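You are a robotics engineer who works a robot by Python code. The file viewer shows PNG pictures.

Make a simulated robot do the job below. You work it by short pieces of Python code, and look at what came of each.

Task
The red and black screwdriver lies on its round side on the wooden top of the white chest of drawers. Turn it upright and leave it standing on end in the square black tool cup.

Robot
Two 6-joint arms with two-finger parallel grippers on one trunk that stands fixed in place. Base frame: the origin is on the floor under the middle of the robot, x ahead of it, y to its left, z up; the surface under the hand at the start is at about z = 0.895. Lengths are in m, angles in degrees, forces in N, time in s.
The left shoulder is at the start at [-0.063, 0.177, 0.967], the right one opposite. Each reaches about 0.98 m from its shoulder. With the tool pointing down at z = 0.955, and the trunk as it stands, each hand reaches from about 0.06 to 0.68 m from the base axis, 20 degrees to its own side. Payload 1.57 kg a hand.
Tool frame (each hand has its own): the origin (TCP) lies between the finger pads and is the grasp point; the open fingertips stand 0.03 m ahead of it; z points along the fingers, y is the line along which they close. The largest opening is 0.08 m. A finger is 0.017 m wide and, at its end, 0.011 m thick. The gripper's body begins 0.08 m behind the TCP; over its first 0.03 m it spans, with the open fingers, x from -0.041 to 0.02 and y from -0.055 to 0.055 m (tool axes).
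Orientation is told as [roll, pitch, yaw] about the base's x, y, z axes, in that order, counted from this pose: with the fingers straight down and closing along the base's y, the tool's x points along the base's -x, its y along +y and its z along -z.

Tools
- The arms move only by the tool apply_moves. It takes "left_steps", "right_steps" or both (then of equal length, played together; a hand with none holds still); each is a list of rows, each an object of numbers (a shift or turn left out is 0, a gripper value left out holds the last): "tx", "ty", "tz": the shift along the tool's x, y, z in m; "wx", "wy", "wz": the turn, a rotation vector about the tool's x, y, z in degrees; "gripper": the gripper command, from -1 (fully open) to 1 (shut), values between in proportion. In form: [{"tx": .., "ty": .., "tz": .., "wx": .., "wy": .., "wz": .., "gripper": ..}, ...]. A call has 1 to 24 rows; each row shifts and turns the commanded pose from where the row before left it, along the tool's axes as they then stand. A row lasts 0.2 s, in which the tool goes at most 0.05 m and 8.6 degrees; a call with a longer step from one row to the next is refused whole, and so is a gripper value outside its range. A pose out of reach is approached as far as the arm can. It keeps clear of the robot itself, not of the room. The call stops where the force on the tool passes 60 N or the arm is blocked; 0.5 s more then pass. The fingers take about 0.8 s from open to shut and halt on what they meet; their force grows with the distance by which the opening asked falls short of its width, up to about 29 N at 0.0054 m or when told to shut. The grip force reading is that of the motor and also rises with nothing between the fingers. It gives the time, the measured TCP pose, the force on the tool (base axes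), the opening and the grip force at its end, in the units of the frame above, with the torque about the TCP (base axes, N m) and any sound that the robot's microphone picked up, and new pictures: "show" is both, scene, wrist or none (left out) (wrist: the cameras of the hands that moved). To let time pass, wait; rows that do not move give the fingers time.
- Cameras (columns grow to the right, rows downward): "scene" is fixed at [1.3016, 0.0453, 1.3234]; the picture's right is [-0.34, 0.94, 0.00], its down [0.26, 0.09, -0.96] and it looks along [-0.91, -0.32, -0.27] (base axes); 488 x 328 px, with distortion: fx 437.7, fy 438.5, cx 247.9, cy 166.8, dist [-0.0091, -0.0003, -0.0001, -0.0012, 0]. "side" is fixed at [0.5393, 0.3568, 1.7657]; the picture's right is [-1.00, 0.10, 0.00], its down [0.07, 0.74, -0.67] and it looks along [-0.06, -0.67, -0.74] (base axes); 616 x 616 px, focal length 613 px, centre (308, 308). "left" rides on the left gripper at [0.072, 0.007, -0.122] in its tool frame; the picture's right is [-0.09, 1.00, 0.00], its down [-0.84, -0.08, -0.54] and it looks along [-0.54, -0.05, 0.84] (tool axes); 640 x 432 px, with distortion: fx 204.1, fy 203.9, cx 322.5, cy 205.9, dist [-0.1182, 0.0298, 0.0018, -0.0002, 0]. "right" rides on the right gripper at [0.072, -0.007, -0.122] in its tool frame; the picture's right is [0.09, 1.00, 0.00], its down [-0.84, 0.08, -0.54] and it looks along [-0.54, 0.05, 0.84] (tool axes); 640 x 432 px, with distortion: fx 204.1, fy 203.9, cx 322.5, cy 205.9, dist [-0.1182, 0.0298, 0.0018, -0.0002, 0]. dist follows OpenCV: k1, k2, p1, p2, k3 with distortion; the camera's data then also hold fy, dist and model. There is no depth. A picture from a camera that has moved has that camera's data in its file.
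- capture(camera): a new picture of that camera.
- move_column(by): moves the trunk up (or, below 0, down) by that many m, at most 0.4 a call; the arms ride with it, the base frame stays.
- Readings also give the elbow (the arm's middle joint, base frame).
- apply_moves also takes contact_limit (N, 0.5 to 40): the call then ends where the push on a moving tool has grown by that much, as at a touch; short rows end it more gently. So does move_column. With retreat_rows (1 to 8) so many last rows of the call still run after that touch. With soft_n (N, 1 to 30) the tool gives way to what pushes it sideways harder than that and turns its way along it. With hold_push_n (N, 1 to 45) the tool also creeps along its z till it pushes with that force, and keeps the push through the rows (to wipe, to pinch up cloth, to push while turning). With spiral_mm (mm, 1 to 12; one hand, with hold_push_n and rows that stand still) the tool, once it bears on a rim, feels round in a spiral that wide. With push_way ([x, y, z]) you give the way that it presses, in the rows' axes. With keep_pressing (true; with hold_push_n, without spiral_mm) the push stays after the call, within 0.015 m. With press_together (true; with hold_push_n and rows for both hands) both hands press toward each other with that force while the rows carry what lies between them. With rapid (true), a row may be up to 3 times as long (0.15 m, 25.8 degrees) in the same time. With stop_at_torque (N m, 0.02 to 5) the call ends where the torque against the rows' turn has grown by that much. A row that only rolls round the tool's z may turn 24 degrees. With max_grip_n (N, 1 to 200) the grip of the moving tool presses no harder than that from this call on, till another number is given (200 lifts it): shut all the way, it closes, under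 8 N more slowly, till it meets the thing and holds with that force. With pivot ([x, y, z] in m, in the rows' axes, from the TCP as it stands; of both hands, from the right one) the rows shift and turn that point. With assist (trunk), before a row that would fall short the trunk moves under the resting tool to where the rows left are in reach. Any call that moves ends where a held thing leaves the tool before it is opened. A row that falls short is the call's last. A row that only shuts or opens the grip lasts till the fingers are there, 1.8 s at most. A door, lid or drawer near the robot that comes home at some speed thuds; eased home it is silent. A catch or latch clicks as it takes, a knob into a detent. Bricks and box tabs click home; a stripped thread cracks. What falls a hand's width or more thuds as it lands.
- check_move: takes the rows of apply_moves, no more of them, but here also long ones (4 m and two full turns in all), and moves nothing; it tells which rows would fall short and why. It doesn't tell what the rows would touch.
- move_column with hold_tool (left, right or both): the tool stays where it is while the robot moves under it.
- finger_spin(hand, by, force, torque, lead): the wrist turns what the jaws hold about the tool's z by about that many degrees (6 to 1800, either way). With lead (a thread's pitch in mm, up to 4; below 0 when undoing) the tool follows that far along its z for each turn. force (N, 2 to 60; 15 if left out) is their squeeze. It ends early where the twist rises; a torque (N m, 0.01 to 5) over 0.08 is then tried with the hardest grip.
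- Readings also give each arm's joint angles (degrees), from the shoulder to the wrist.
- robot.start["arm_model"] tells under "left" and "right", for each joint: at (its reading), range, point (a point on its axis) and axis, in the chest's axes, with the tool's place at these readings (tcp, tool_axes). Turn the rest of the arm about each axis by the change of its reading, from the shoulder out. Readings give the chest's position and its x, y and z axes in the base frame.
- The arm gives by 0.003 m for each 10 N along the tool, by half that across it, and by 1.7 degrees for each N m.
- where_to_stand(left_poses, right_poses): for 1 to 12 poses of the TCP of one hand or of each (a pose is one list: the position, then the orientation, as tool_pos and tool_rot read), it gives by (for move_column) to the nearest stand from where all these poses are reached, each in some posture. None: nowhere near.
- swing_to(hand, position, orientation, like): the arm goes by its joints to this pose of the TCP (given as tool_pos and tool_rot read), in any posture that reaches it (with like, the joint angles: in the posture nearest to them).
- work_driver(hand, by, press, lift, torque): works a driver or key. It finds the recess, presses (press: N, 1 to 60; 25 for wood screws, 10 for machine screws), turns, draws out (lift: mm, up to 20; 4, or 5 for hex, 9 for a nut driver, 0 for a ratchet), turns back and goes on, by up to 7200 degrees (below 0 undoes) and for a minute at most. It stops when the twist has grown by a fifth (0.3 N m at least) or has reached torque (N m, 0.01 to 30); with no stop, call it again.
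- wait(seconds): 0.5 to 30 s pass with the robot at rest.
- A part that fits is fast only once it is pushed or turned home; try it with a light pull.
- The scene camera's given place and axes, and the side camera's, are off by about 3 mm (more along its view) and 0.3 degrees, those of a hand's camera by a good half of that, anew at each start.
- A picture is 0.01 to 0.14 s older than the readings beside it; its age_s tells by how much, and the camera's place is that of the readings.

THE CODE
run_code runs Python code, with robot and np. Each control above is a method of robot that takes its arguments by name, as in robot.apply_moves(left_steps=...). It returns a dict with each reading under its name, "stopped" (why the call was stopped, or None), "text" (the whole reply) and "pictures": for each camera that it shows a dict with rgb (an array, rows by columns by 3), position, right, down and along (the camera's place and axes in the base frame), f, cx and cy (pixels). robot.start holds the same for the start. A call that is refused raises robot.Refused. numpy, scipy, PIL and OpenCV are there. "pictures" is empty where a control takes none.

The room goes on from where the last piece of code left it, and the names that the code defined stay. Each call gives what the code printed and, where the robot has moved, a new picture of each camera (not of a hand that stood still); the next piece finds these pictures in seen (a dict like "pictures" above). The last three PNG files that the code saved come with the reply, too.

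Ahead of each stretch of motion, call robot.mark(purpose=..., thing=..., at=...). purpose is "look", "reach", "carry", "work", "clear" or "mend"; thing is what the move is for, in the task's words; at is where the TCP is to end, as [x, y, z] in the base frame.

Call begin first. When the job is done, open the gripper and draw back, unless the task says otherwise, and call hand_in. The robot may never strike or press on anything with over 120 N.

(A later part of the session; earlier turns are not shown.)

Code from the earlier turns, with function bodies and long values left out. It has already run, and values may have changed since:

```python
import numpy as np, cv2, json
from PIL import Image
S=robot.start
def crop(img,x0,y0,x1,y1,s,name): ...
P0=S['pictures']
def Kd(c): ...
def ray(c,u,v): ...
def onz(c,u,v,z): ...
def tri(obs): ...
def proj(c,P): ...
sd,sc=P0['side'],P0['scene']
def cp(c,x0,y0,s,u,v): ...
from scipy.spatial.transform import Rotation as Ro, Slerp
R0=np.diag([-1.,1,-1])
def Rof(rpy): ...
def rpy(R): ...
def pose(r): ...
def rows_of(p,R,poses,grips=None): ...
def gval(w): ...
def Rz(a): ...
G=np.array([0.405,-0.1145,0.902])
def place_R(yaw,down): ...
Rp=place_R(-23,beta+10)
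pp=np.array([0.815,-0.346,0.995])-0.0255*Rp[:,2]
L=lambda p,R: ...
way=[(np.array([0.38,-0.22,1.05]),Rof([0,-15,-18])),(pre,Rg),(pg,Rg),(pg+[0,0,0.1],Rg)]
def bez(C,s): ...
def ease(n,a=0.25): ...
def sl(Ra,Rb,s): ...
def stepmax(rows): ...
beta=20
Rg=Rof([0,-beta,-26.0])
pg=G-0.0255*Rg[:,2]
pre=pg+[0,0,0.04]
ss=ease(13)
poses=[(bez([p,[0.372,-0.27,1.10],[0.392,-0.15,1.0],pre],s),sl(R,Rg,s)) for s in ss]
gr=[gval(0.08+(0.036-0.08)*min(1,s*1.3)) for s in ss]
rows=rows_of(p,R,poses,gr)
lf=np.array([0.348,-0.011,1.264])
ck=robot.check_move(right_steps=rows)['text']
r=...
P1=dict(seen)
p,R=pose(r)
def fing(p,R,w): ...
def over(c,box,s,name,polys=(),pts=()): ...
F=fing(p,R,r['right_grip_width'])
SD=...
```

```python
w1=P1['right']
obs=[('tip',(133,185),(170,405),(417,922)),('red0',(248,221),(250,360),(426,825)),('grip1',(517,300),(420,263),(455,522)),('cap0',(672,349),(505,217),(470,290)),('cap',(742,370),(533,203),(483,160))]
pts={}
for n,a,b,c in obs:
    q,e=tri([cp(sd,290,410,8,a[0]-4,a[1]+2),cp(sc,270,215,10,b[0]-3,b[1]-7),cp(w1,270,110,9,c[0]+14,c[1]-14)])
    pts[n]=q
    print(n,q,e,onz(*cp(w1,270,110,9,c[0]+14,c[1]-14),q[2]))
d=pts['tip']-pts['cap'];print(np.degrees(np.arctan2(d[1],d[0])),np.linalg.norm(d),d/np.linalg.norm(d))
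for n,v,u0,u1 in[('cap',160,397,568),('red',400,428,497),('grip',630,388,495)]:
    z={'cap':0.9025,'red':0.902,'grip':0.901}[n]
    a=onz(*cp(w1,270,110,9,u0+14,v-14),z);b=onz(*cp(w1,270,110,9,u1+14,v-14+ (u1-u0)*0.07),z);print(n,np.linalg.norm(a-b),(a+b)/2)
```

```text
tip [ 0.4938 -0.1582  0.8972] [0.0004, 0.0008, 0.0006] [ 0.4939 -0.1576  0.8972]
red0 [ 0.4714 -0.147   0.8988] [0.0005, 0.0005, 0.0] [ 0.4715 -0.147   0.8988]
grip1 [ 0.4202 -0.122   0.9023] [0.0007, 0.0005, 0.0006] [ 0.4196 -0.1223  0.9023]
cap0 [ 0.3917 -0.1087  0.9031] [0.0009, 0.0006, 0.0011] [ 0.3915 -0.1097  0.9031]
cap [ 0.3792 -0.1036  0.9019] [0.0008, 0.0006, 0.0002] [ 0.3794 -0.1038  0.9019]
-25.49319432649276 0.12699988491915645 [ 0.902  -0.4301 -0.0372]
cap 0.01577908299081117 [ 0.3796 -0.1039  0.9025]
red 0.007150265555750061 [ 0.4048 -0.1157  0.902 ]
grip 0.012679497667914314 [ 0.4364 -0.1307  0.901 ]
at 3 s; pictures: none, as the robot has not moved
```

```python
c=robot.capture(camera='right')
print({k:v for k,v in c.items() if k.startswith('right_tool')})
if 'right_tool_pos' in c: r=c
p,R=pose(r)
Rg=Rof([0,-beta,-25.6])
G=np.array([0.4043,-0.1154,0.902])
pg=G-Rg[:,2]*(0.9268-0.902)/np.cos(np.radians(beta))
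ss=[0.3,0.62,0.87,1.0]
rows=rows_of(p,R,[(p+(pg-p)*s,sl(R,Rg,s)) for s in ss],[gval(0.032),gval(0.028),gval(0.025),gval(0.024)])
robot.mark(purpose='reach',thing='red and black screwdriver',at=[float(x) for x in pg])
r=robot.apply_moves(right_steps=rows,contact_limit=6)
print(pg,r['stopped'],r['right_tool_pos'],r['right_tool_rot'],r['right_ft_force'],r['right_grip_width'])
if r['stopped'] is None and np.linalg.norm(pose(r)[0]-pg)<0.002:
    r=robot.apply_moves(right_steps=[dict(gripper=1)])
print(r['text'])
```

```text
{}
[ 0.3962 -0.1115  0.9268] None [0.3969, -0.1123, 0.9271] [0.2, -19.9, -25.7] [-0.2, -0.3, -1.1] 0.0247
time: 5.7
left_tool_pos: [0.3479, 0.0341, 1.294]
left_tool_rot: [0.0, 0.0, 0.0]
left_ft_force: [-0.2, -0.2, 0.4]
left_mean force: [0.2, -0.13, -0.45]
left_wrist_torque: [0.0, 0.01, -0.02]
left_grip_width: 0.0798
left_finger_force: 0.1
left_joint angles: [-24.1, 15.3, 0.0, 30.0, -3.8, 81.6, 24.3]
left_elbow: [0.0723, 0.1421, 1.2814]
right_tool_pos: [0.3969, -0.1124, 0.927]
right_tool_rot: [0.3, -20.1, -25.2]
right_ft_force: [-0.1, 0.5, 0.0]
right_mean force: [0.2, -0.31, 0.13]
right_wrist_torque: [-0.03, 0.02, 0.01]
right_grip_width: 0.0058
right_finger_force: 29.4
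right_joint angles: [-14.9, -3.9, 0.0, 111.3, -16.2, 66.1, 44.2]
right_elbow: [-0.0288, -0.1836, 1.3088]
right joints allow a turn about the tool's z of: [120.0, -210.0]
trunk travel left (down, up): [-0.251, 0.077]
chest position: [-0.0916, 0.0003, 0.9712]
chest axes: [[0.9872, 0.0, -0.1594], [0.0, 1.0, 0.0], [0.1594, 0.0, 0.9872]]
at 6 s; pictures: scene, right, side
```

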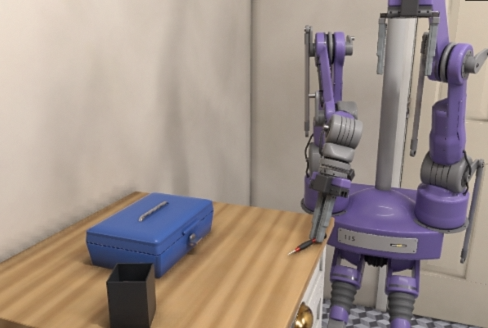

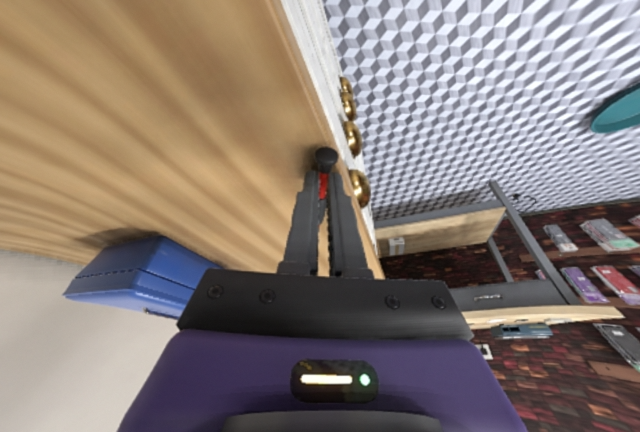

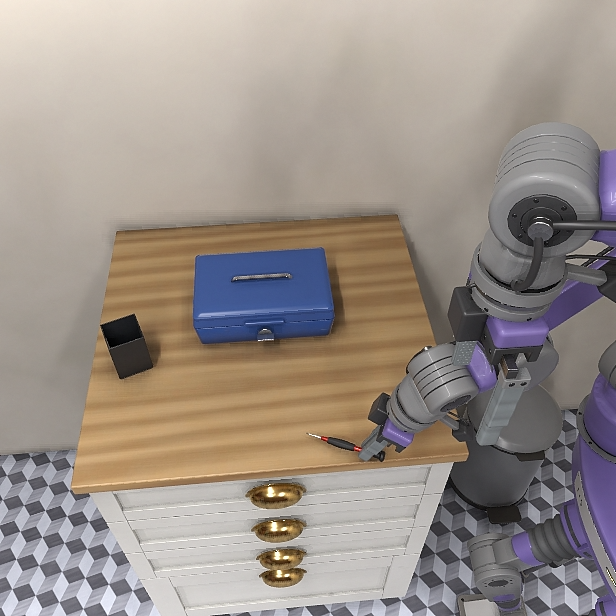

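```python
p,R=pose(r); pG,RG=p.copy(),R.copy()
tipT=R.T@(np.array([0.4938,-0.158,0.898])-p); capT=R.T@(np.array([0.3793,-0.1037,0.9025])-p)
axT=(capT-tipT)/np.linalg.norm(capT-tipT)
print(tipT,capT,axT,np.degrees(np.arctan2(axT[2],axT[0])))
C=np.array([0.7872,-0.3338,0.978])
yawP=-23.
e=np.array([np.cos(np.radians(yawP)),np.sin(np.radians(yawP)),0])
downP=-np.degrees(np.arctan2(axT[2],axT[0]))+9
Rp=place_R(yawP,downP);print(downP,Rp@axT)
tipH=np.array([C[0],C[1],1.003])+0.002*e
pH=tipH-Rp@tipT
n=24
vr=np.array([0.15,0.55]+[1]*20+[0.75,0.3]);sr=np.cumsum(vr)/vr.sum()
vp=np.array([0.5,0.9]+[1]*16+[0.95,0.85,0.7,0.55,0.4,0.2]);sp=np.cumsum(vp)/vp.sum()
g=rpy(R)
def Rc(s):
    return Rof([g[0]*(1-s),g[1]+(-(90-downP)-g[1])*s,g[2]+(yawP-g[2])*s])@Rz(-180*s)
ctrl=[p,p+[0.005,-0.005,0.13],np.array([0.66,-0.27,1.16]),pH]
poses=[(bez(ctrl,a),Rc(b)) for a,b in zip(sp,sr)]
rowsC=rows_of(p,R,poses)
print(stepmax(rowsC))
for q,Q in poses: print(q,'tip',q+Q@tipT,'cam',q+Q@[0.072,0,-0.122],round(float(np.linalg.norm(q-0.22*Q[:,2]-lf)),3))
tipF=np.array([C[0],C[1],0.897])+0.015*e
extra=rows_of(*poses[-1],[(tipF-Rp@tipT,Rp)])
print(robot.check_move(right_steps=rowsC)['text'])
sub=poses[1::2]+[(tipF-Rp@tipT,Rp)]
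print(tipF-Rp@tipT,robot.check_move(right_steps=rows_of(p,R,sub))['text'])
over(seen['right'],(280,135,370,225),10,'a.png',[],[p+R@tipT,p+R@capT])
```

```text
[-0.0906 -0.0003  0.064 ] [0.0269 0.0003 0.0163] [ 0.9263  0.005  -0.3767] -22.132648610193833
31.132648610193833 [ 0.1421 -0.0657  0.9877]
(np.float64(0.028694651069493773), np.float64(8.565415718066461))
[ 0.3977 -0.113   0.9362] tip [ 0.4955 -0.1569  0.9077] cam [ 0.2973 -0.0682  1.0255] 0.142
[ 0.4011 -0.1153  0.9525] tip [ 0.5021 -0.1526  0.9258] cam [ 0.2972 -0.0752  1.0401] 0.13
[ 0.4079 -0.1195  0.9702] tip [ 0.5133 -0.1444  0.946 ] cam [ 0.2987 -0.0885  1.0549] 0.118
[ 0.4175 -0.1254  0.9874] tip [ 0.5254 -0.1376  0.9648] cam [ 0.3044 -0.1036  1.0698] 0.109
[ 0.4297 -0.1327  1.0039] tip [ 0.5384 -0.1322  0.9819] cam [ 0.3141 -0.1202  1.0849] 0.103
[ 0.4441 -0.1414  1.0197] tip [ 0.552  -0.1284  0.9973] cam [ 0.3275 -0.138   1.1   ] 0.101
[ 0.4607 -0.1512  1.0346] tip [ 0.5662 -0.1264  1.0107] cam [ 0.3443 -0.1564  1.1152] 0.103
[ 0.4791 -0.162   1.0488] tip [ 0.5807 -0.1263  1.0221] cam [ 0.364  -0.1752  1.1303] 0.11
[ 0.499  -0.1737  1.062 ] tip [ 0.5955 -0.1283  1.0315] cam [ 0.3863 -0.1939  1.1454] 0.121
[ 0.5203 -0.1862  1.0741] tip [ 0.6107 -0.1323  1.0388] cam [ 0.4109 -0.2123  1.1602] 0.135
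[ 0.5427 -0.1991  1.0852] tip [ 0.626  -0.1386  1.044 ] cam [ 0.4371 -0.2299  1.1745] 0.152
[ 0.5658 -0.2125  1.095 ] tip [ 0.6415 -0.147   1.0472] cam [ 0.4648 -0.2465  1.1883] 0.171
[ 0.5896 -0.2262  1.1036] tip [ 0.6573 -0.1576  1.0486] cam [ 0.4933 -0.2619  1.2012] 0.192
[ 0.6136 -0.2399  1.1109] tip [ 0.6732 -0.1703  1.0482] cam [ 0.5224 -0.2757  1.2131] 0.213
[ 0.6378 -0.2536  1.1167] tip [ 0.6892 -0.1851  1.0462] cam [ 0.5514 -0.288   1.2237] 0.234
[ 0.6617 -0.267   1.1211] tip [ 0.7052 -0.2016  1.0427] cam [ 0.5802 -0.2984  1.2326] 0.256
[ 0.6852 -0.2801  1.1238] tip [ 0.7213 -0.2197  1.038 ] cam [ 0.6082 -0.3069  1.2397] 0.277
[ 0.708  -0.2927  1.1249] tip [ 0.7373 -0.2392  1.0322] cam [ 0.6351 -0.3134  1.2446] 0.297
[ 0.7289 -0.304   1.1244] tip [ 0.752  -0.2592  1.0256] cam [ 0.6594 -0.3174  1.2471] 0.316
[ 0.7466 -0.3135  1.1225] tip [ 0.7645 -0.2788  1.0187] cam [ 0.6801 -0.3184  1.2475] 0.332
[ 0.7605 -0.3209  1.1199] tip [ 0.774  -0.2975  1.0123] cam [ 0.6962 -0.3162  1.2461] 0.344
[ 0.7709 -0.3263  1.1173] tip [ 0.7809 -0.3153  1.0073] cam [ 0.7081 -0.3114  1.2434] 0.352
[ 0.7781 -0.33    1.1149] tip [ 0.7862 -0.3288  1.0043] cam [ 0.716  -0.307   1.2402] 0.358
[ 0.7816 -0.3318  1.1137] tip [ 0.789  -0.3346  1.003 ] cam [ 0.7197 -0.3055  1.2384] 0.361
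every row is in reach
[ 0.7935 -0.3369  1.0077] every row is in reach
at 6 s; pictures: scene, side, a.png
```

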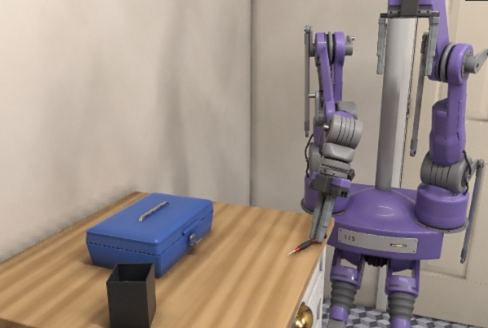

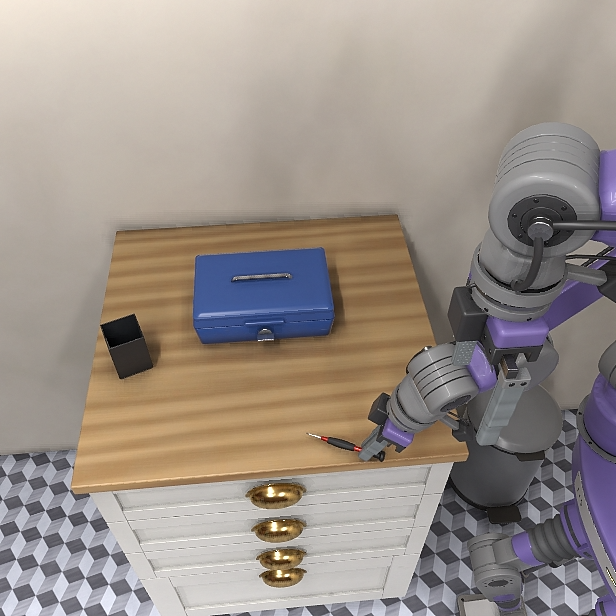

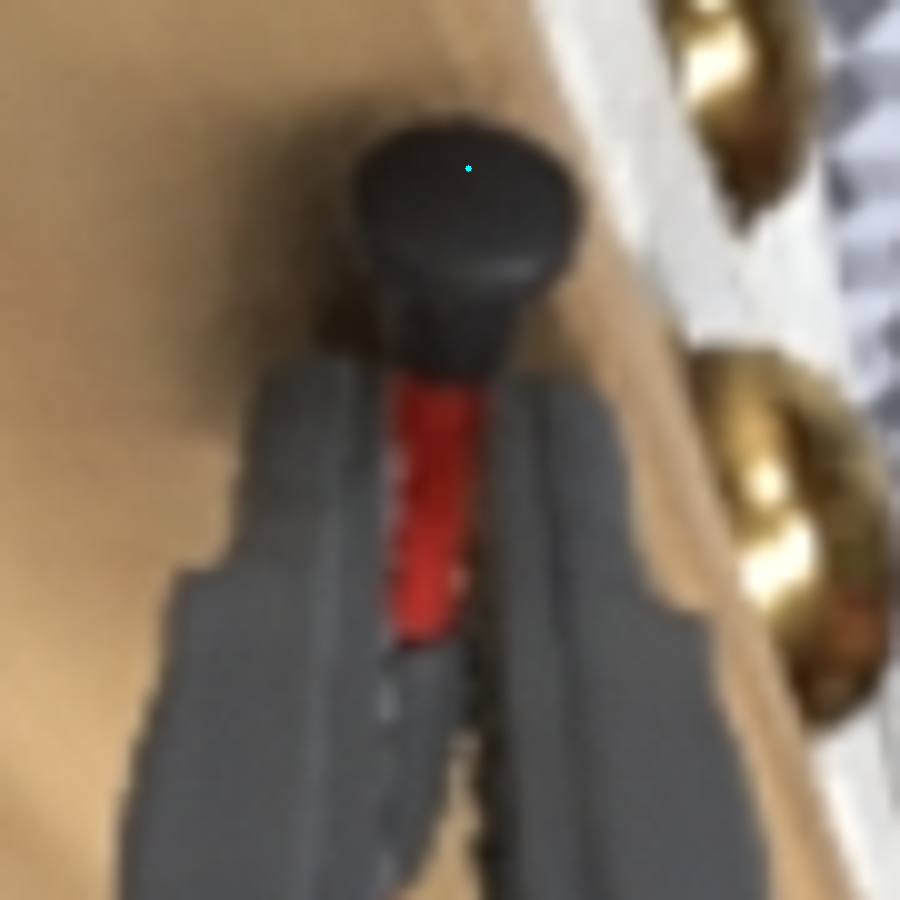

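```python
ctrl=[p,p+[0.015,-0.045,0.115],np.array([0.66,-0.28,1.16]),pH]
poses=[(bez(ctrl,a),Rc(b)) for a,b in zip(sp,sr)]
rowsC=rows_of(p,R,poses)
dm=min(float(np.linalg.norm(q-0.22*Q[:,2]-lf)) for q,Q in poses)
ck=robot.check_move(right_steps=rowsC)['text'];print(stepmax(rowsC),dm,ck)
if 'every row' in ck and dm>0.112:
    robot.mark(purpose='carry',thing='red and black screwdriver',at=[float(x) for x in tipF-Rp@tipT])
    r=robot.apply_moves(right_steps=rowsC);print(r['text'],pH,rpy(Rp))
```

```text
(np.float64(0.02787238956386768), np.float64(8.565415718066461)) 0.12005421557332932 every row is in reach
time: 7.7
left_tool_pos: [0.3474, 0.0342, 1.2942]
left_tool_rot: [0.0, 0.0, 0.0]
left_ft_force: [0.1, -0.4, 0.0]
left_wrist_torque: [0.04, 0.03, 0.0]
left_grip_width: 0.0798
left_finger_force: 0.1
left_joint angles: [-24.1, 15.3, 0.0, 30.0, -3.8, 81.6, 24.3]
left_elbow: [0.0723, 0.1421, 1.2814]
right_tool_pos: [0.4623, -0.1685, 1.0252]
right_tool_rot: [-22.2, -20.2, 24.6]
right_ft_force: [0.1, -0.5, -0.3]
right_wrist_torque: [-0.04, -0.03, -0.02]
right_grip_width: 0.0
right_finger_force: 23.0
right_joint angles: [-8.2, -5.0, 0.0, 95.1, -20.4, 56.9, -5.2]
right_elbow: [-0.0381, -0.1831, 1.3064]
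right joints allow a turn about the tool's z of: [170.0, -160.0]
trunk travel left (down, up): [-0.251, 0.077]
chest position: [-0.0919, 0.0003, 0.9711]
chest axes: [[0.9873, 0.0, -0.1591], [0.0, 1.0, 0.0], [0.1591, 0.0, 0.9873]]
heard: thud, thud
stopped in row 9 (right hand): the held thing left the tool; the commanded pose is now the measured one [ 0.7816 -0.3318  1.1137] [  0.      58.8674 157.    ]
at 8 s; pictures: scene, right, side
```

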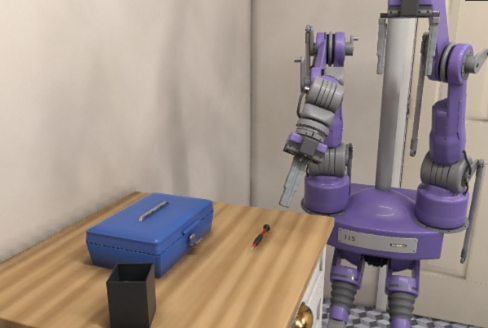

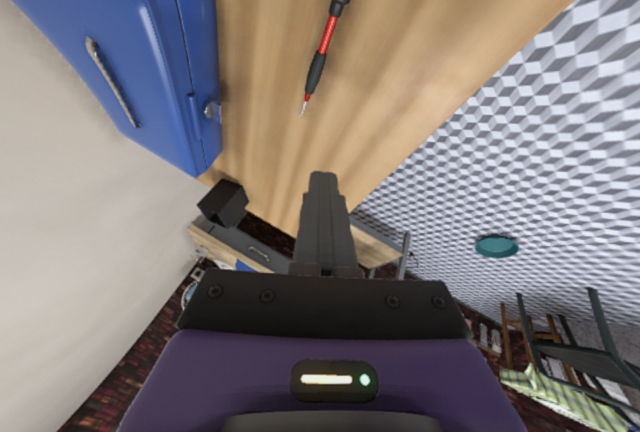

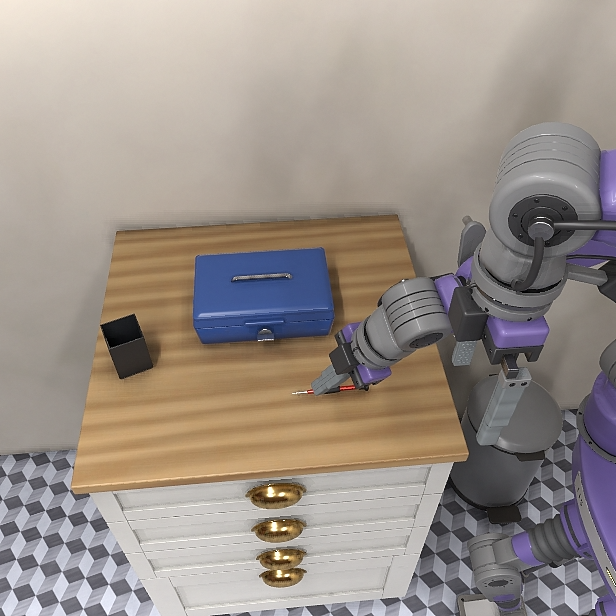

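```python
r2=r
P2={k:robot.capture(camera=k)['pictures'][k] for k in('scene','side','right')}
print({k:float(np.abs(P2[k]['rgb'].astype(int)-seen[k]['rgb']).mean()) for k in P2})
crop(P2['side']['rgb'],280,355,390,415,9,'a.png')
crop(P2['scene']['rgb'],230,205,295,260,14,'b.png')
crop(P2['right']['rgb'],270,0,380,130,8,'c.png')
import os
print(sorted(os.listdir('.')))
```

```text
{'scene': 0.8168545081967213, 'side': 0.8046800331702929, 'right': 9.397733410493828}
['.link', '.mark', '.new', '.shown', 'a.png', 'b.png', 'c.png', 'now.json', 'pics', 'printed.txt']
at 8 s; pictures: a.png, b.png, c.png
```

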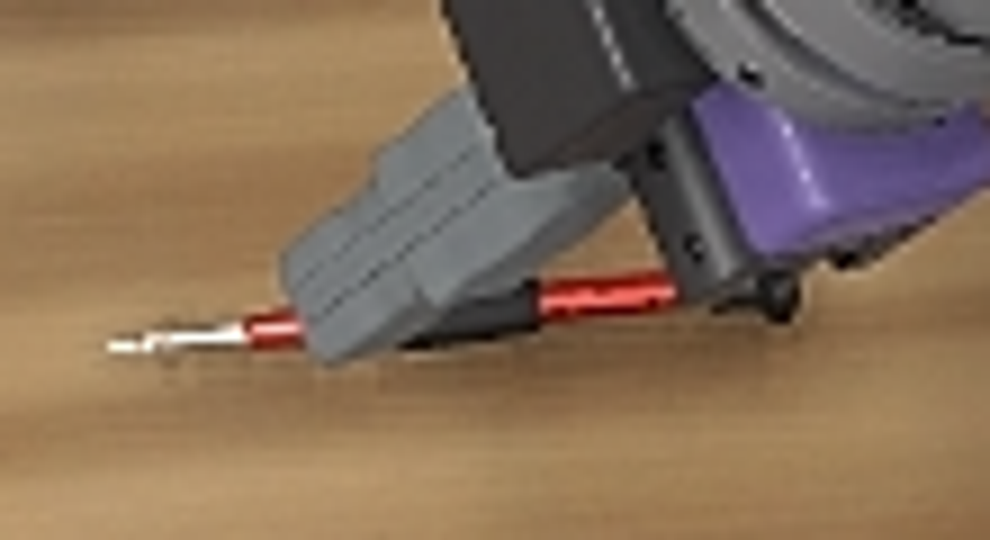

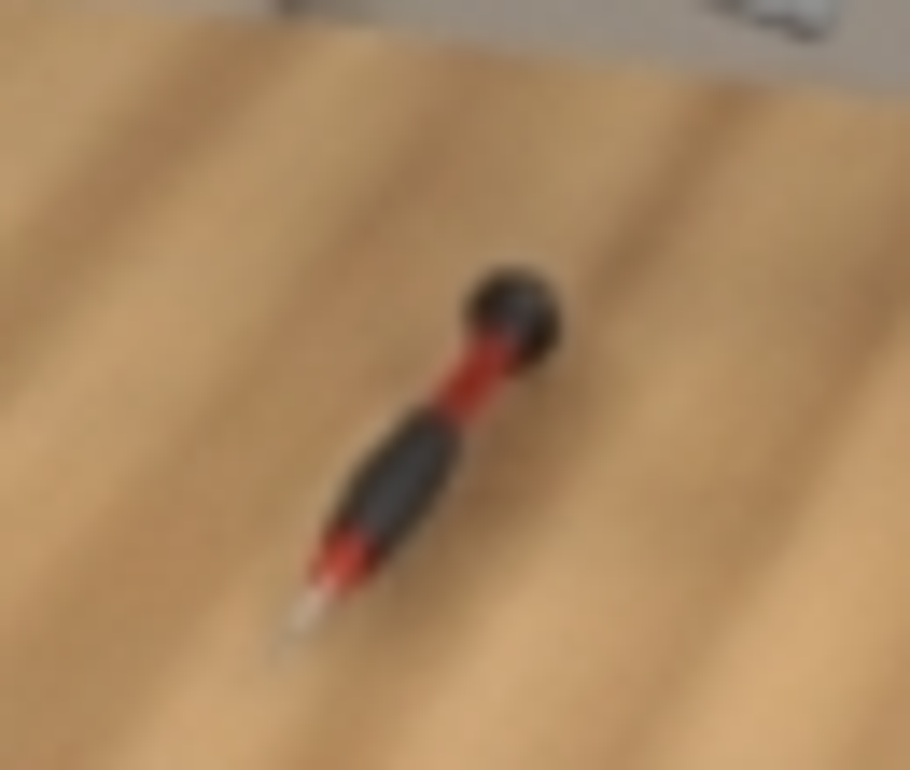

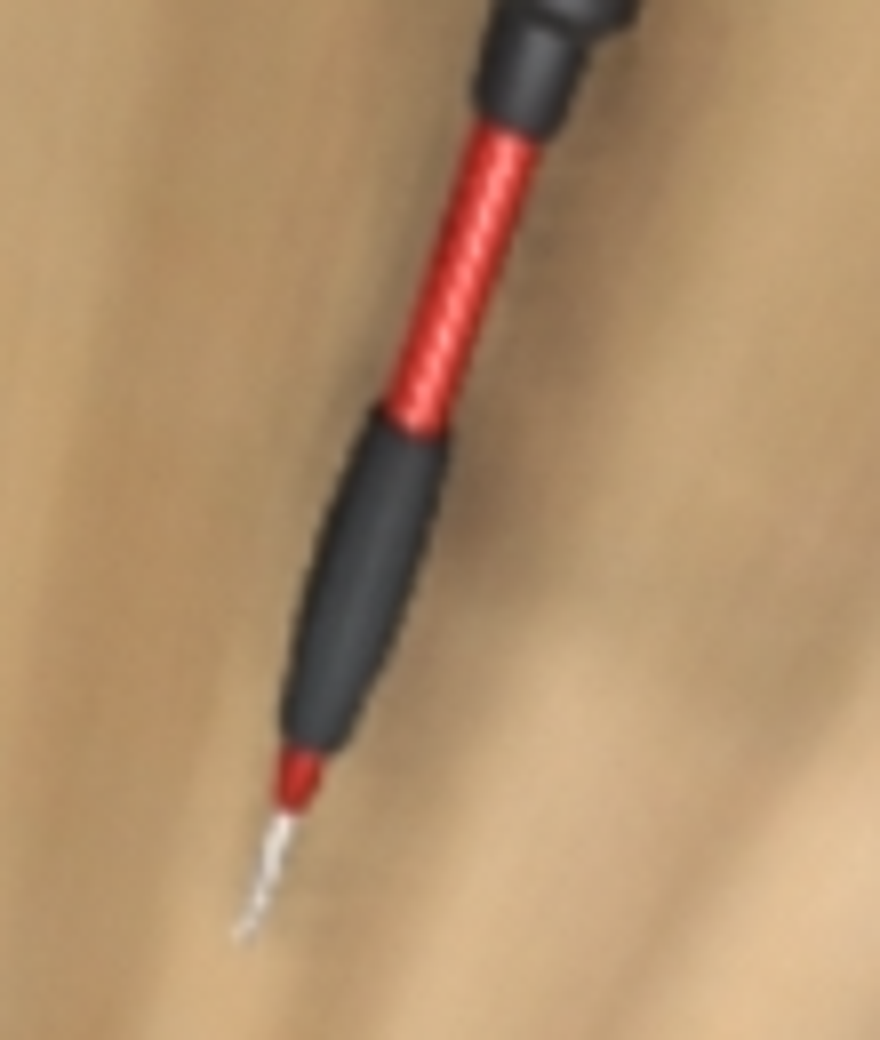

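```python
print(sorted(os.listdir('pics')))
w2=P2['right']
print(w2['position'],seen['right']['position'],w2['along'],seen['right']['along'],w2['age_s'],seen['right']['age_s'])
obs=[('tip',(107,348),(277,660),(240,942)),('red0',(246,334),(325,587),(290,808)),('grip1',(540,301),(445,418),(415,418)),('cap0',(678,289),(492,345),(512,122))]
pts2={}
for n,a,b,c in obs:
    q,er=tri([cp(P2['side'],280,355,9,a[0]-4,a[1]+2),cp(P2['scene'],230,205,14,b[0]-4,b[1]-8),cp(w2,270,0,8,c[0]+12,c[1]-12)])
    pts2[n]=q;print(n,q,er)
d=pts2['tip']-pts2['cap0'];print(np.degrees(np.arctan2(d[1],d[0])),np.linalg.norm(d))
a=np.hstack([seen['right']['rgb'][0:230,240:400],w2['rgb'][0:230,240:400]])
Image.fromarray(a).resize((1280,920),Image.BICUBIC).save('a.png')
```

```text
['000_left.json', '000_left.png', '000_right.json', '000_right.png', '000_scene.json', '000_scene.png', '000_side.json', '000_side.png', '001_left.json', '001_left.png', '001_right.json', '001_right.png', '001_scene.json', '001_scene.png', '001_side.json', '001_side.png', '005_left.json', '005_left.png', '005_right.json', '005_right.png', '005_scene.json', '005_scene.png', '005_side.json', '005_side.png', '008_left.json', '008_left.png', '008_right.json', '008_right.png', '008_scene.json', '008_scene.png', '008_side.json', '008_side.png', '009_right.json', '009_right.png', '012_left.json', '012_left.png', '012_right.json', '012_right.png', '012_scene.json', '012_scene.png', '012_side.json', '012_side.png', '015_left.json', '015_left.png', '015_right.json', '015_right.png', '015_scene.json', '015_scene.png', '015_side.json', '015_side.png', '018_left.json', '018_left.png', '018_right.json', '018_right.png', '018_scene.json', '018_scene.png', '018_side.json', '018_side.png', '019_scene.json', '019_scene.png', '020_side.json',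 '020_side.png', '021_right.json', '021_right.png']
[ 0.3482 -0.1777  1.1087] [ 0.3482 -0.1777  1.1087] [ 0.825   0.0768 -0.5599] [ 0.825   0.0768 -0.5599] 0.075 0.075
tip [ 0.5104 -0.2368  0.899 ] [0.0015, 0.0011, 0.002]
red0 [ 0.4848 -0.237   0.8993] [0.0011, 0.0003, 0.0009]
grip1 [ 0.4286 -0.2364  0.9035] [0.0013, 0.0007, 0.0014]
cap0 [ 0.4001 -0.2372  0.9033] [0.003, 0.0014, 0.0023]
0.22881519938977088 0.11037673481300726
at 8 s; pictures: a.png
```

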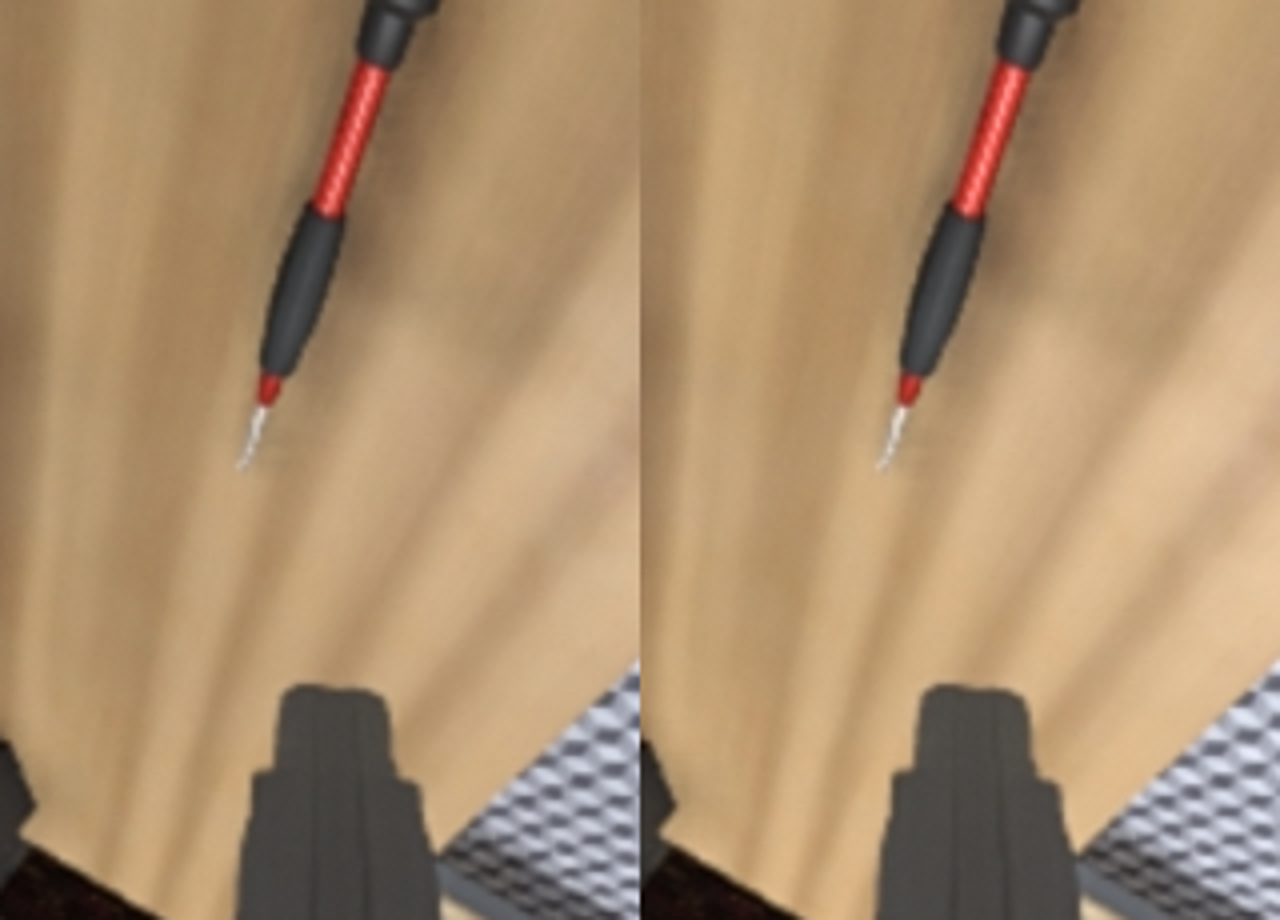

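```python
gs=dict(P0['scene']);gs['rgb']=np.array(Image.open('pics/012_scene.png').convert('RGB'))
gd=dict(P0['side']);gd['rgb']=np.array(Image.open('pics/012_side.png').convert('RGB'))
F=fing(pG,RG,0.0058)
over(gs,(280,205,345,265),14,'a.png',[F[:4],F[4:]],[pts['grip1'],pts['cap0']])
over(gd,(330,415,400,475),14,'b.png',[F[:4],F[4:]],[pts['grip1'],pts['cap0']])
print('shaft in tool frame',RG.T@(pts['grip1']-pG),RG.T@(pts['cap0']-pG))
p,R=pose(r2);F=fing(p,R,0.0)
over(P2['side'],(295,350,355,405),16,'c.png',[F[:4],F[4:]])
```

```text
shaft in tool frame [-0.0151  0.001   0.0319] [0.0141 0.0011 0.0203]
at 8 s; pictures: a.png, b.png, c.png
```

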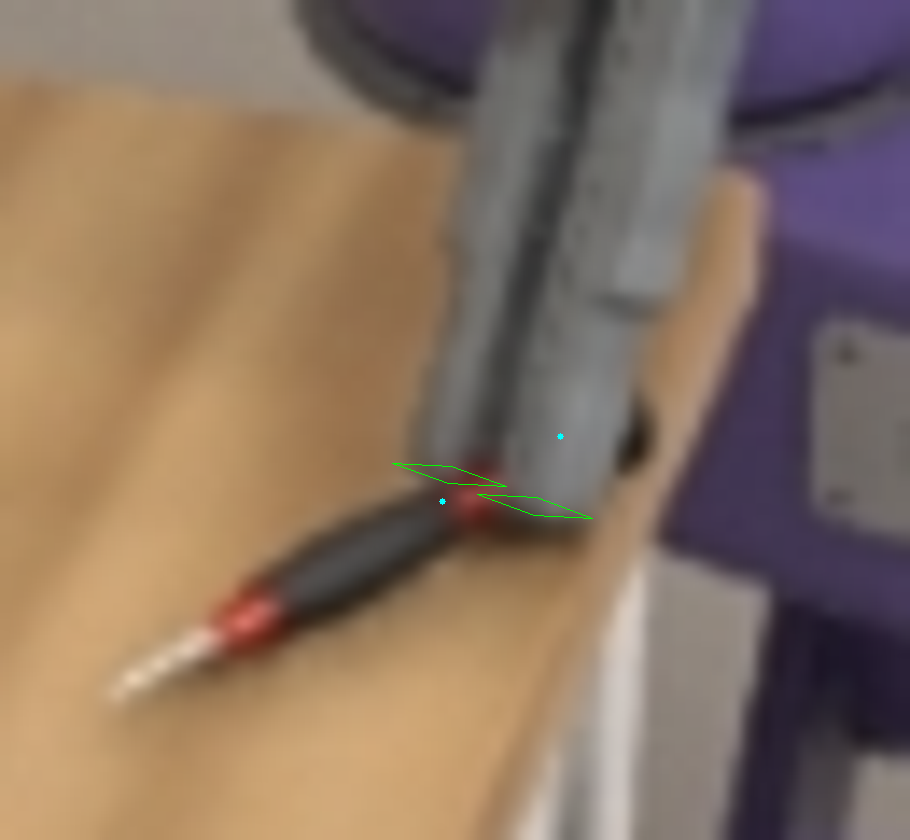

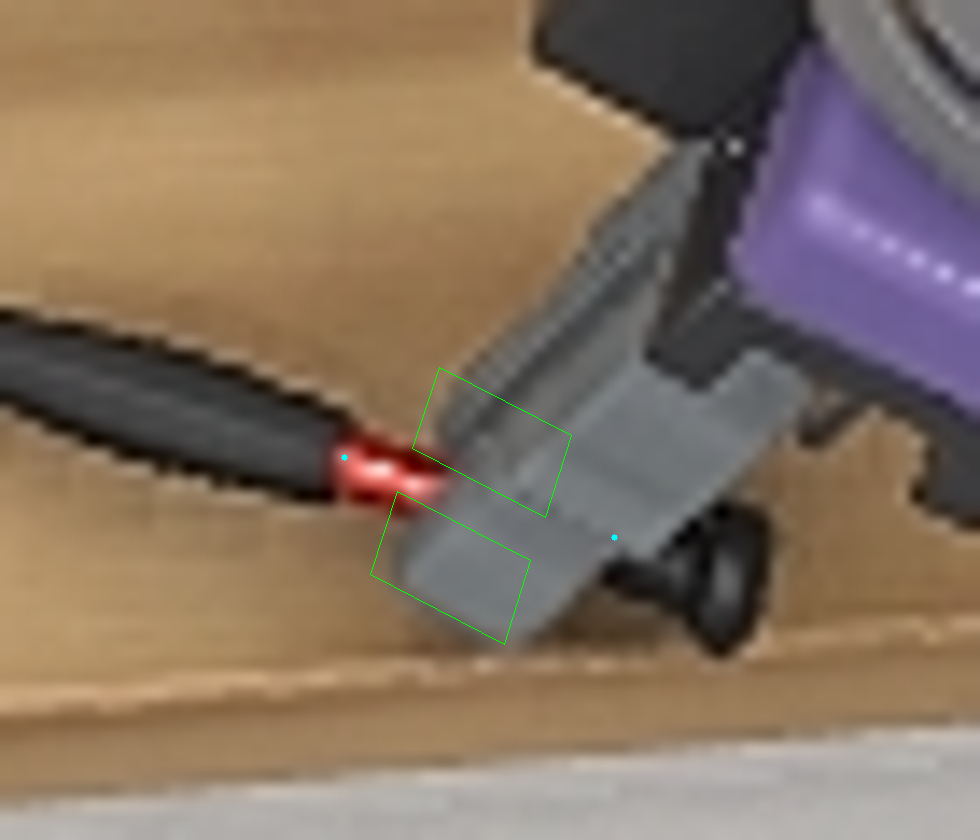

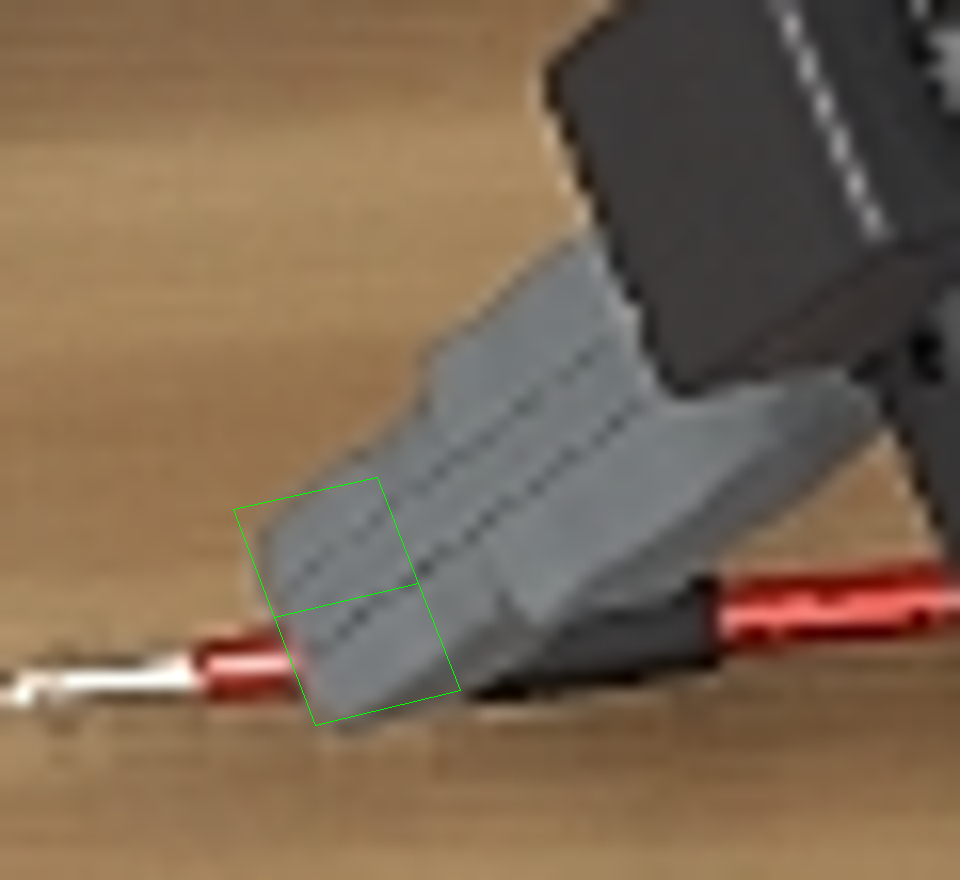

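```python
p,R=pose(r2)
Rg=Rof([0,0,0.2])
pg=np.array([0.4115,-0.2367,0.925])
pre=pg+[0,0,0.018]
# check the later carry from this grasp first
tipT0=np.array([-0.099,0,0.0265]);Rp=place_R(-23,11.5)
def carry(p,R,Rp_down,yawP,pH,ctrl,sp,sr):
    g=rpy(R)
    Rc=lambda s:Rof([g[0]*(1-s),g[1]+(-(90-Rp_down)-g[1])*s,g[2]+(yawP-g[2])*s])@Rz(-180*s)
    return [(bez(ctrl,a),Rc(b)) for a,b in zip(sp,sr)]
pH=np.array([C[0],C[1],1.003])-Rp@tipT0
s8=np.linspace(0,1,13)[1:]
cz=carry(pg,Rg,11.5,-23,pH,[pg,pg+[0,0,0.12],[0.66,-0.27,1.15],pH],s8,s8)
print(robot.check_move(right_steps=rows_of(p,R,[(pre,Rg),(pg,Rg)]+cz+[(tipF-Rp@tipT0,Rp)]))['text'],tipF-Rp@tipT0)
ss=ease(8)
poses=[(bez([p,[0.425,-0.22,1.01],[0.4115,-0.2367,0.98],pre],s),sl(R,Rg,s)) for s in ss]
rows=rows_of(p,R,poses,[gval(0.028)]*8)
ck=robot.check_move(right_steps=rows)['text'];print(stepmax(rows),ck)
```

```text
every row is in reach [ 0.7953 -0.3372  0.9993]
(np.float64(0.02455922433628554), np.float64(5.978586829318447)) every row is in reach
at 8 s; pictures: scene, side
```

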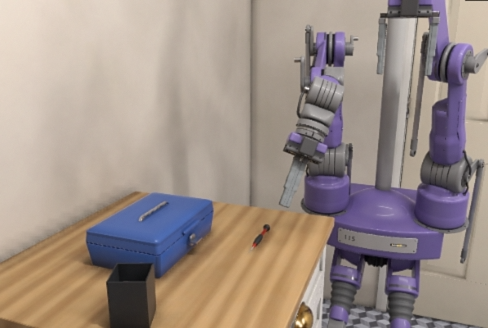

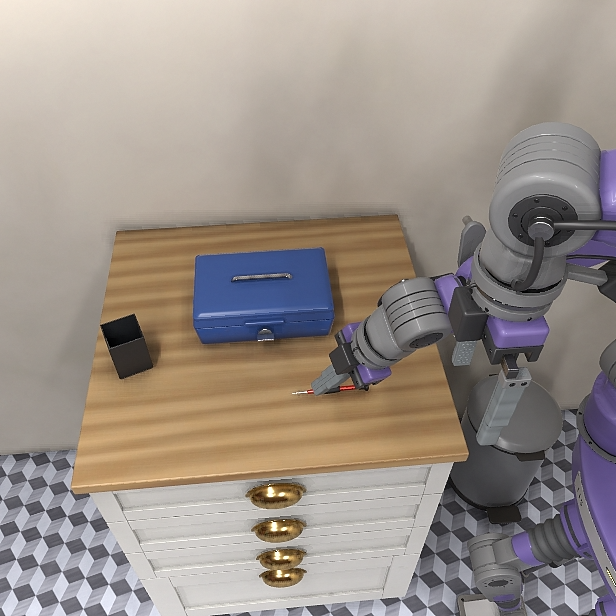

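```python
robot.mark(purpose='mend',thing='red and black screwdriver',at=[float(x) for x in pg])
r=robot.apply_moves(right_steps=rows,show='both');print(r['text'],pre)
P3=dict(r['pictures']);P3['side']=robot.capture(camera='side')['pictures']['side']
p,R=pose(r);F=fing(p,R,r['right_grip_width'])
K=[pts2['tip'],pts2['red0'],pts2['grip1'],np.array([0.3972,-0.2368,0.9035])]
over(P3['right'],(270,120,380,250),8,'a.png',[F[:4],F[4:]],K)
over(P3['side'],(280,345,390,415),9,'b.png',[F[:4],F[4:]],K)
over(P3['scene'],(230,195,295,260),14,'c.png',[F[:4],F[4:]],K)
```

```text
time: 9.9
left_tool_pos: [0.3479, 0.0342, 1.2941]
left_tool_rot: [0.0, 0.0, 0.0]
left_ft_force: [0.6, 0.9, 0.5]
left_wrist_torque: [0.02, -0.01, 0.0]
left_grip_width: 0.0798
left_finger_force: 0.0
left_joint angles: [-24.1, 15.3, 0.0, 30.0, -3.8, 81.6, 24.3]
left_elbow: [0.0723, 0.1421, 1.2814]
right_tool_pos: [0.4151, -0.2359, 0.9424]
right_tool_rot: [0.1, -0.3, 0.5]
right_ft_force: [-0.7, 0.0, 0.6]
right_wrist_torque: [0.01, 0.0, 0.01]
right_grip_width: 0.0278
right_finger_force: 0.0
right_joint angles: [7.8, 5.6, 0.0, 103.2, 1.4, 80.6, -8.3]
right_elbow: [0.0245, -0.1808, 1.2983]
right joints allow a turn about the tool's z of: [180.0, -160.0]
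trunk travel left (down, up): [-0.251, 0.077]
chest position: [-0.0916, 0.0003, 0.9712]
chest axes: [[0.9872, 0.0, -0.1593], [0.0, 1.0, 0.0], [0.1593, 0.0, 0.9872]] [ 0.4115 -0.2367  0.943 ]
at 10 s; pictures: scene, right, side, a.png, b.png, c.png
```

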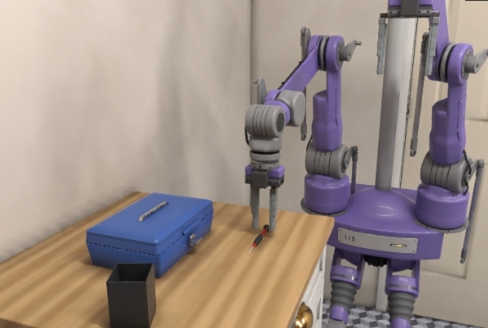

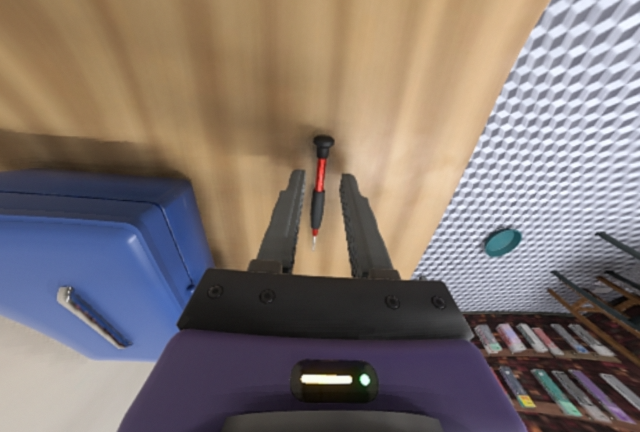

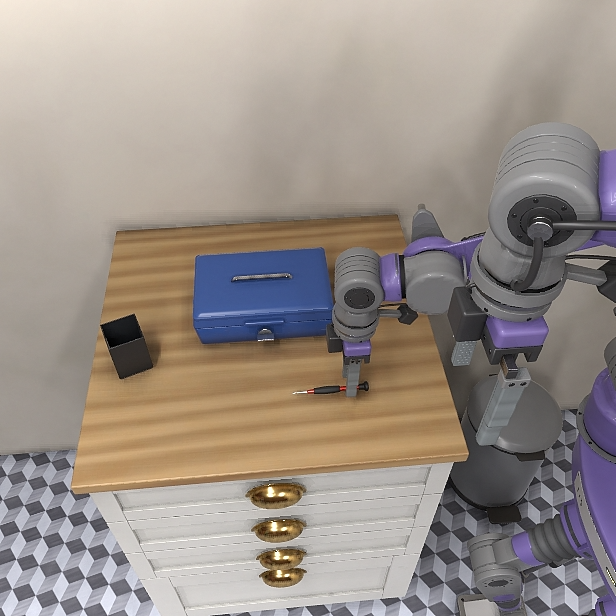

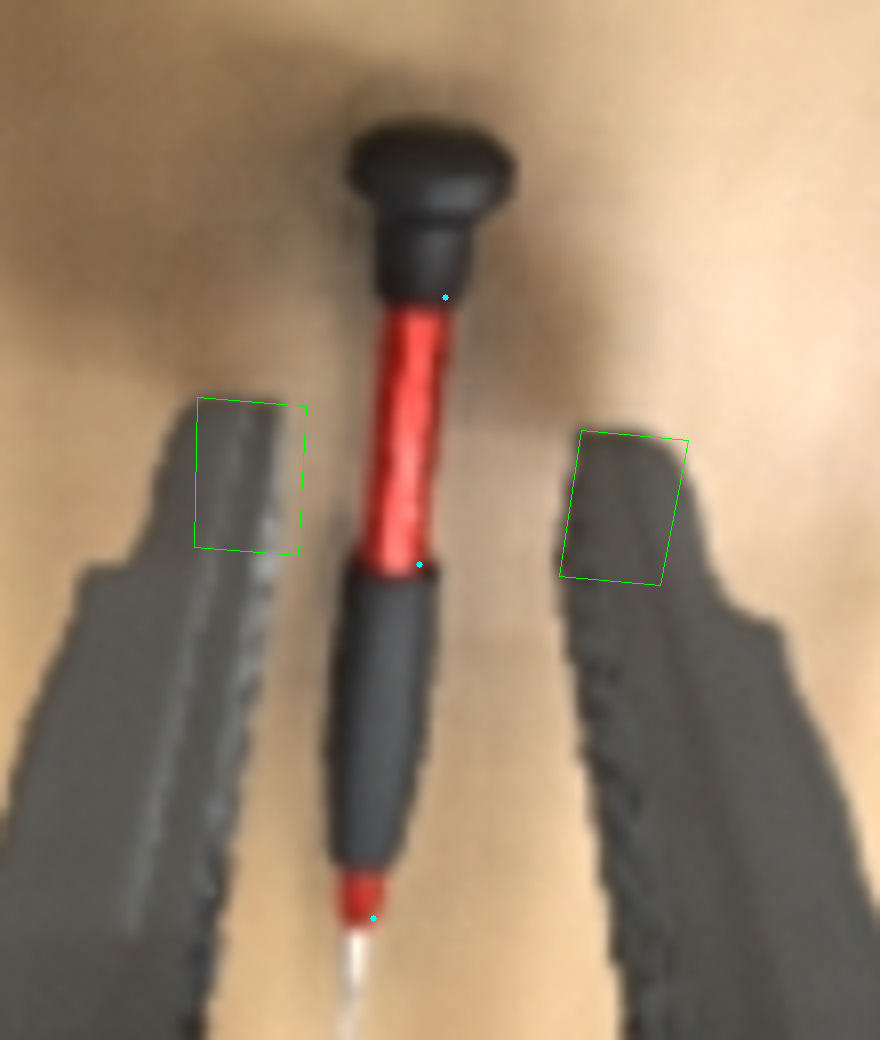

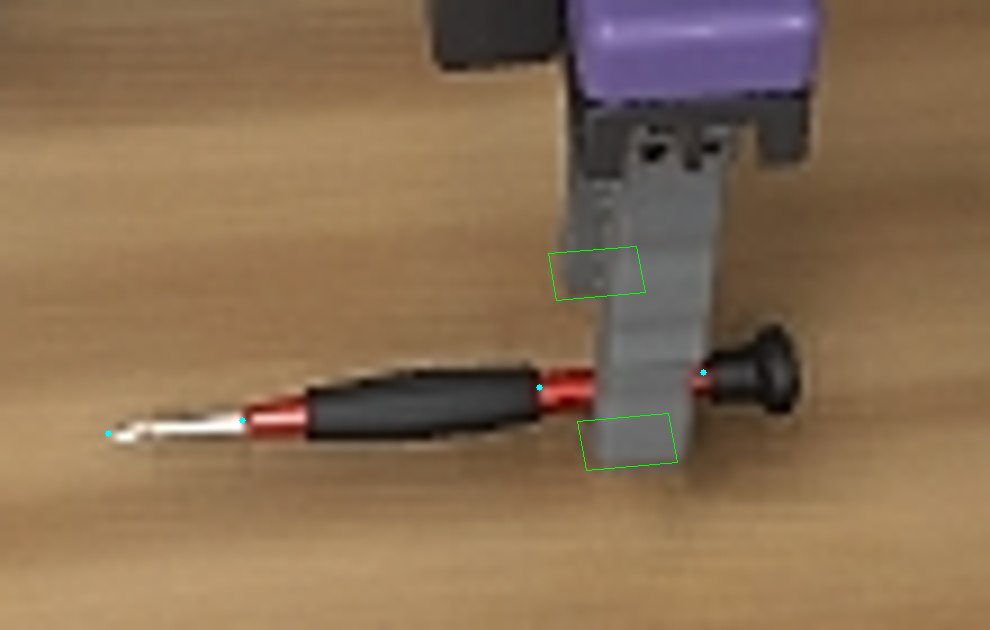

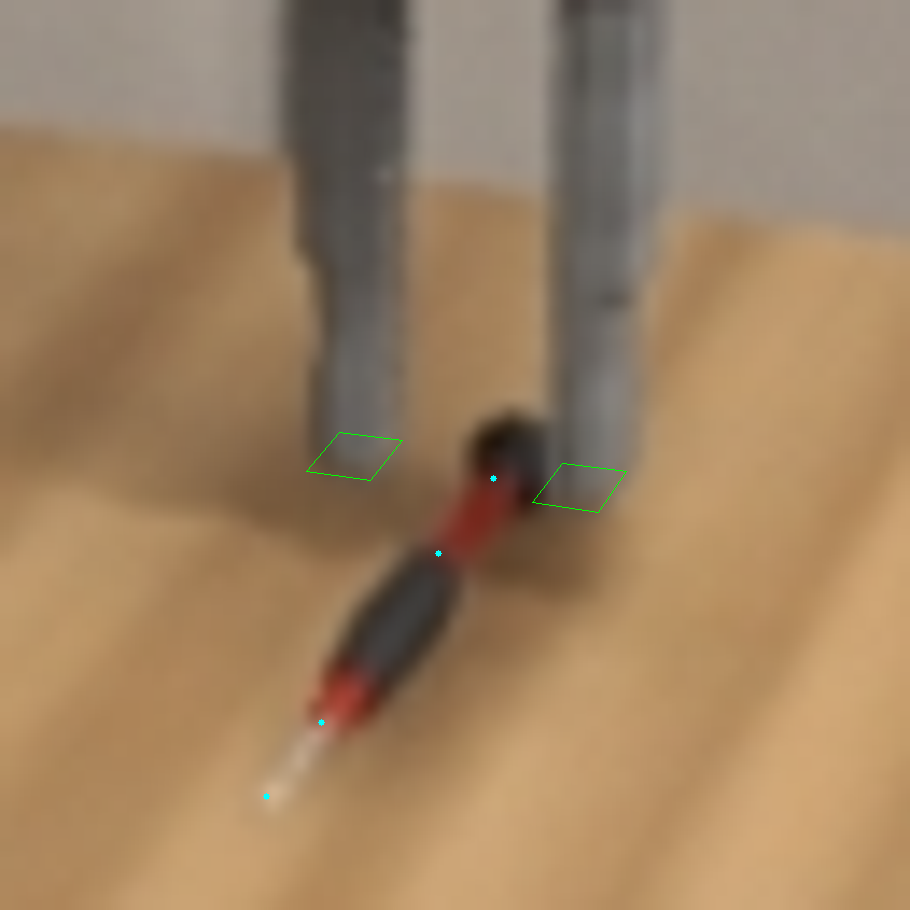

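```python
print(seen['right']['position']-P3['right']['position'],seen['right']['along']-P3['right']['along'])
camT=R.T@(P3['right']['position']-p)
camR=R.T@np.stack([P3['right'][k] for k in('right','down','along')],1)
def pose_cam(c):
    M=np.stack([c[k] for k in('right','down','along')],1)@camR.T
    U,_,V=np.linalg.svd(M);M=U@V
    return c['position']-M@camT,M
pn,Rn=pose_cam(seen['right']);print(pn,rpy(Rn))
F=fing(pn,Rn,r['right_grip_width'])
over(seen['right'],(270,120,380,250),8,'a.png',[F[:4],F[4:]],K)
over(seen['side'],(280,345,390,415),9,'b.png',[F[:4],F[4:]],K)
for n,u,v,z in[('tip',108,436,0.898),('grip1',540,389,0.902),('cap0',711,378,0.9025),('cap',778,370,0.903)]:
    print(n,onz(*cp(seen['side'],280,345,9,u-8,v+1),z))
```

```text
[0. 0. 0.] [0. 0. 0.]
[ 0.4151 -0.2359  0.9424] [ 0.1 -0.3  0.5]
tip [ 0.5118 -0.2367  0.898 ]
grip1 [ 0.4297 -0.2367  0.902 ]
cap0 [ 0.3972 -0.2358  0.9025]
cap [ 0.3844 -0.2361  0.903 ]
at 10 s; pictures: a.png, b.png
```

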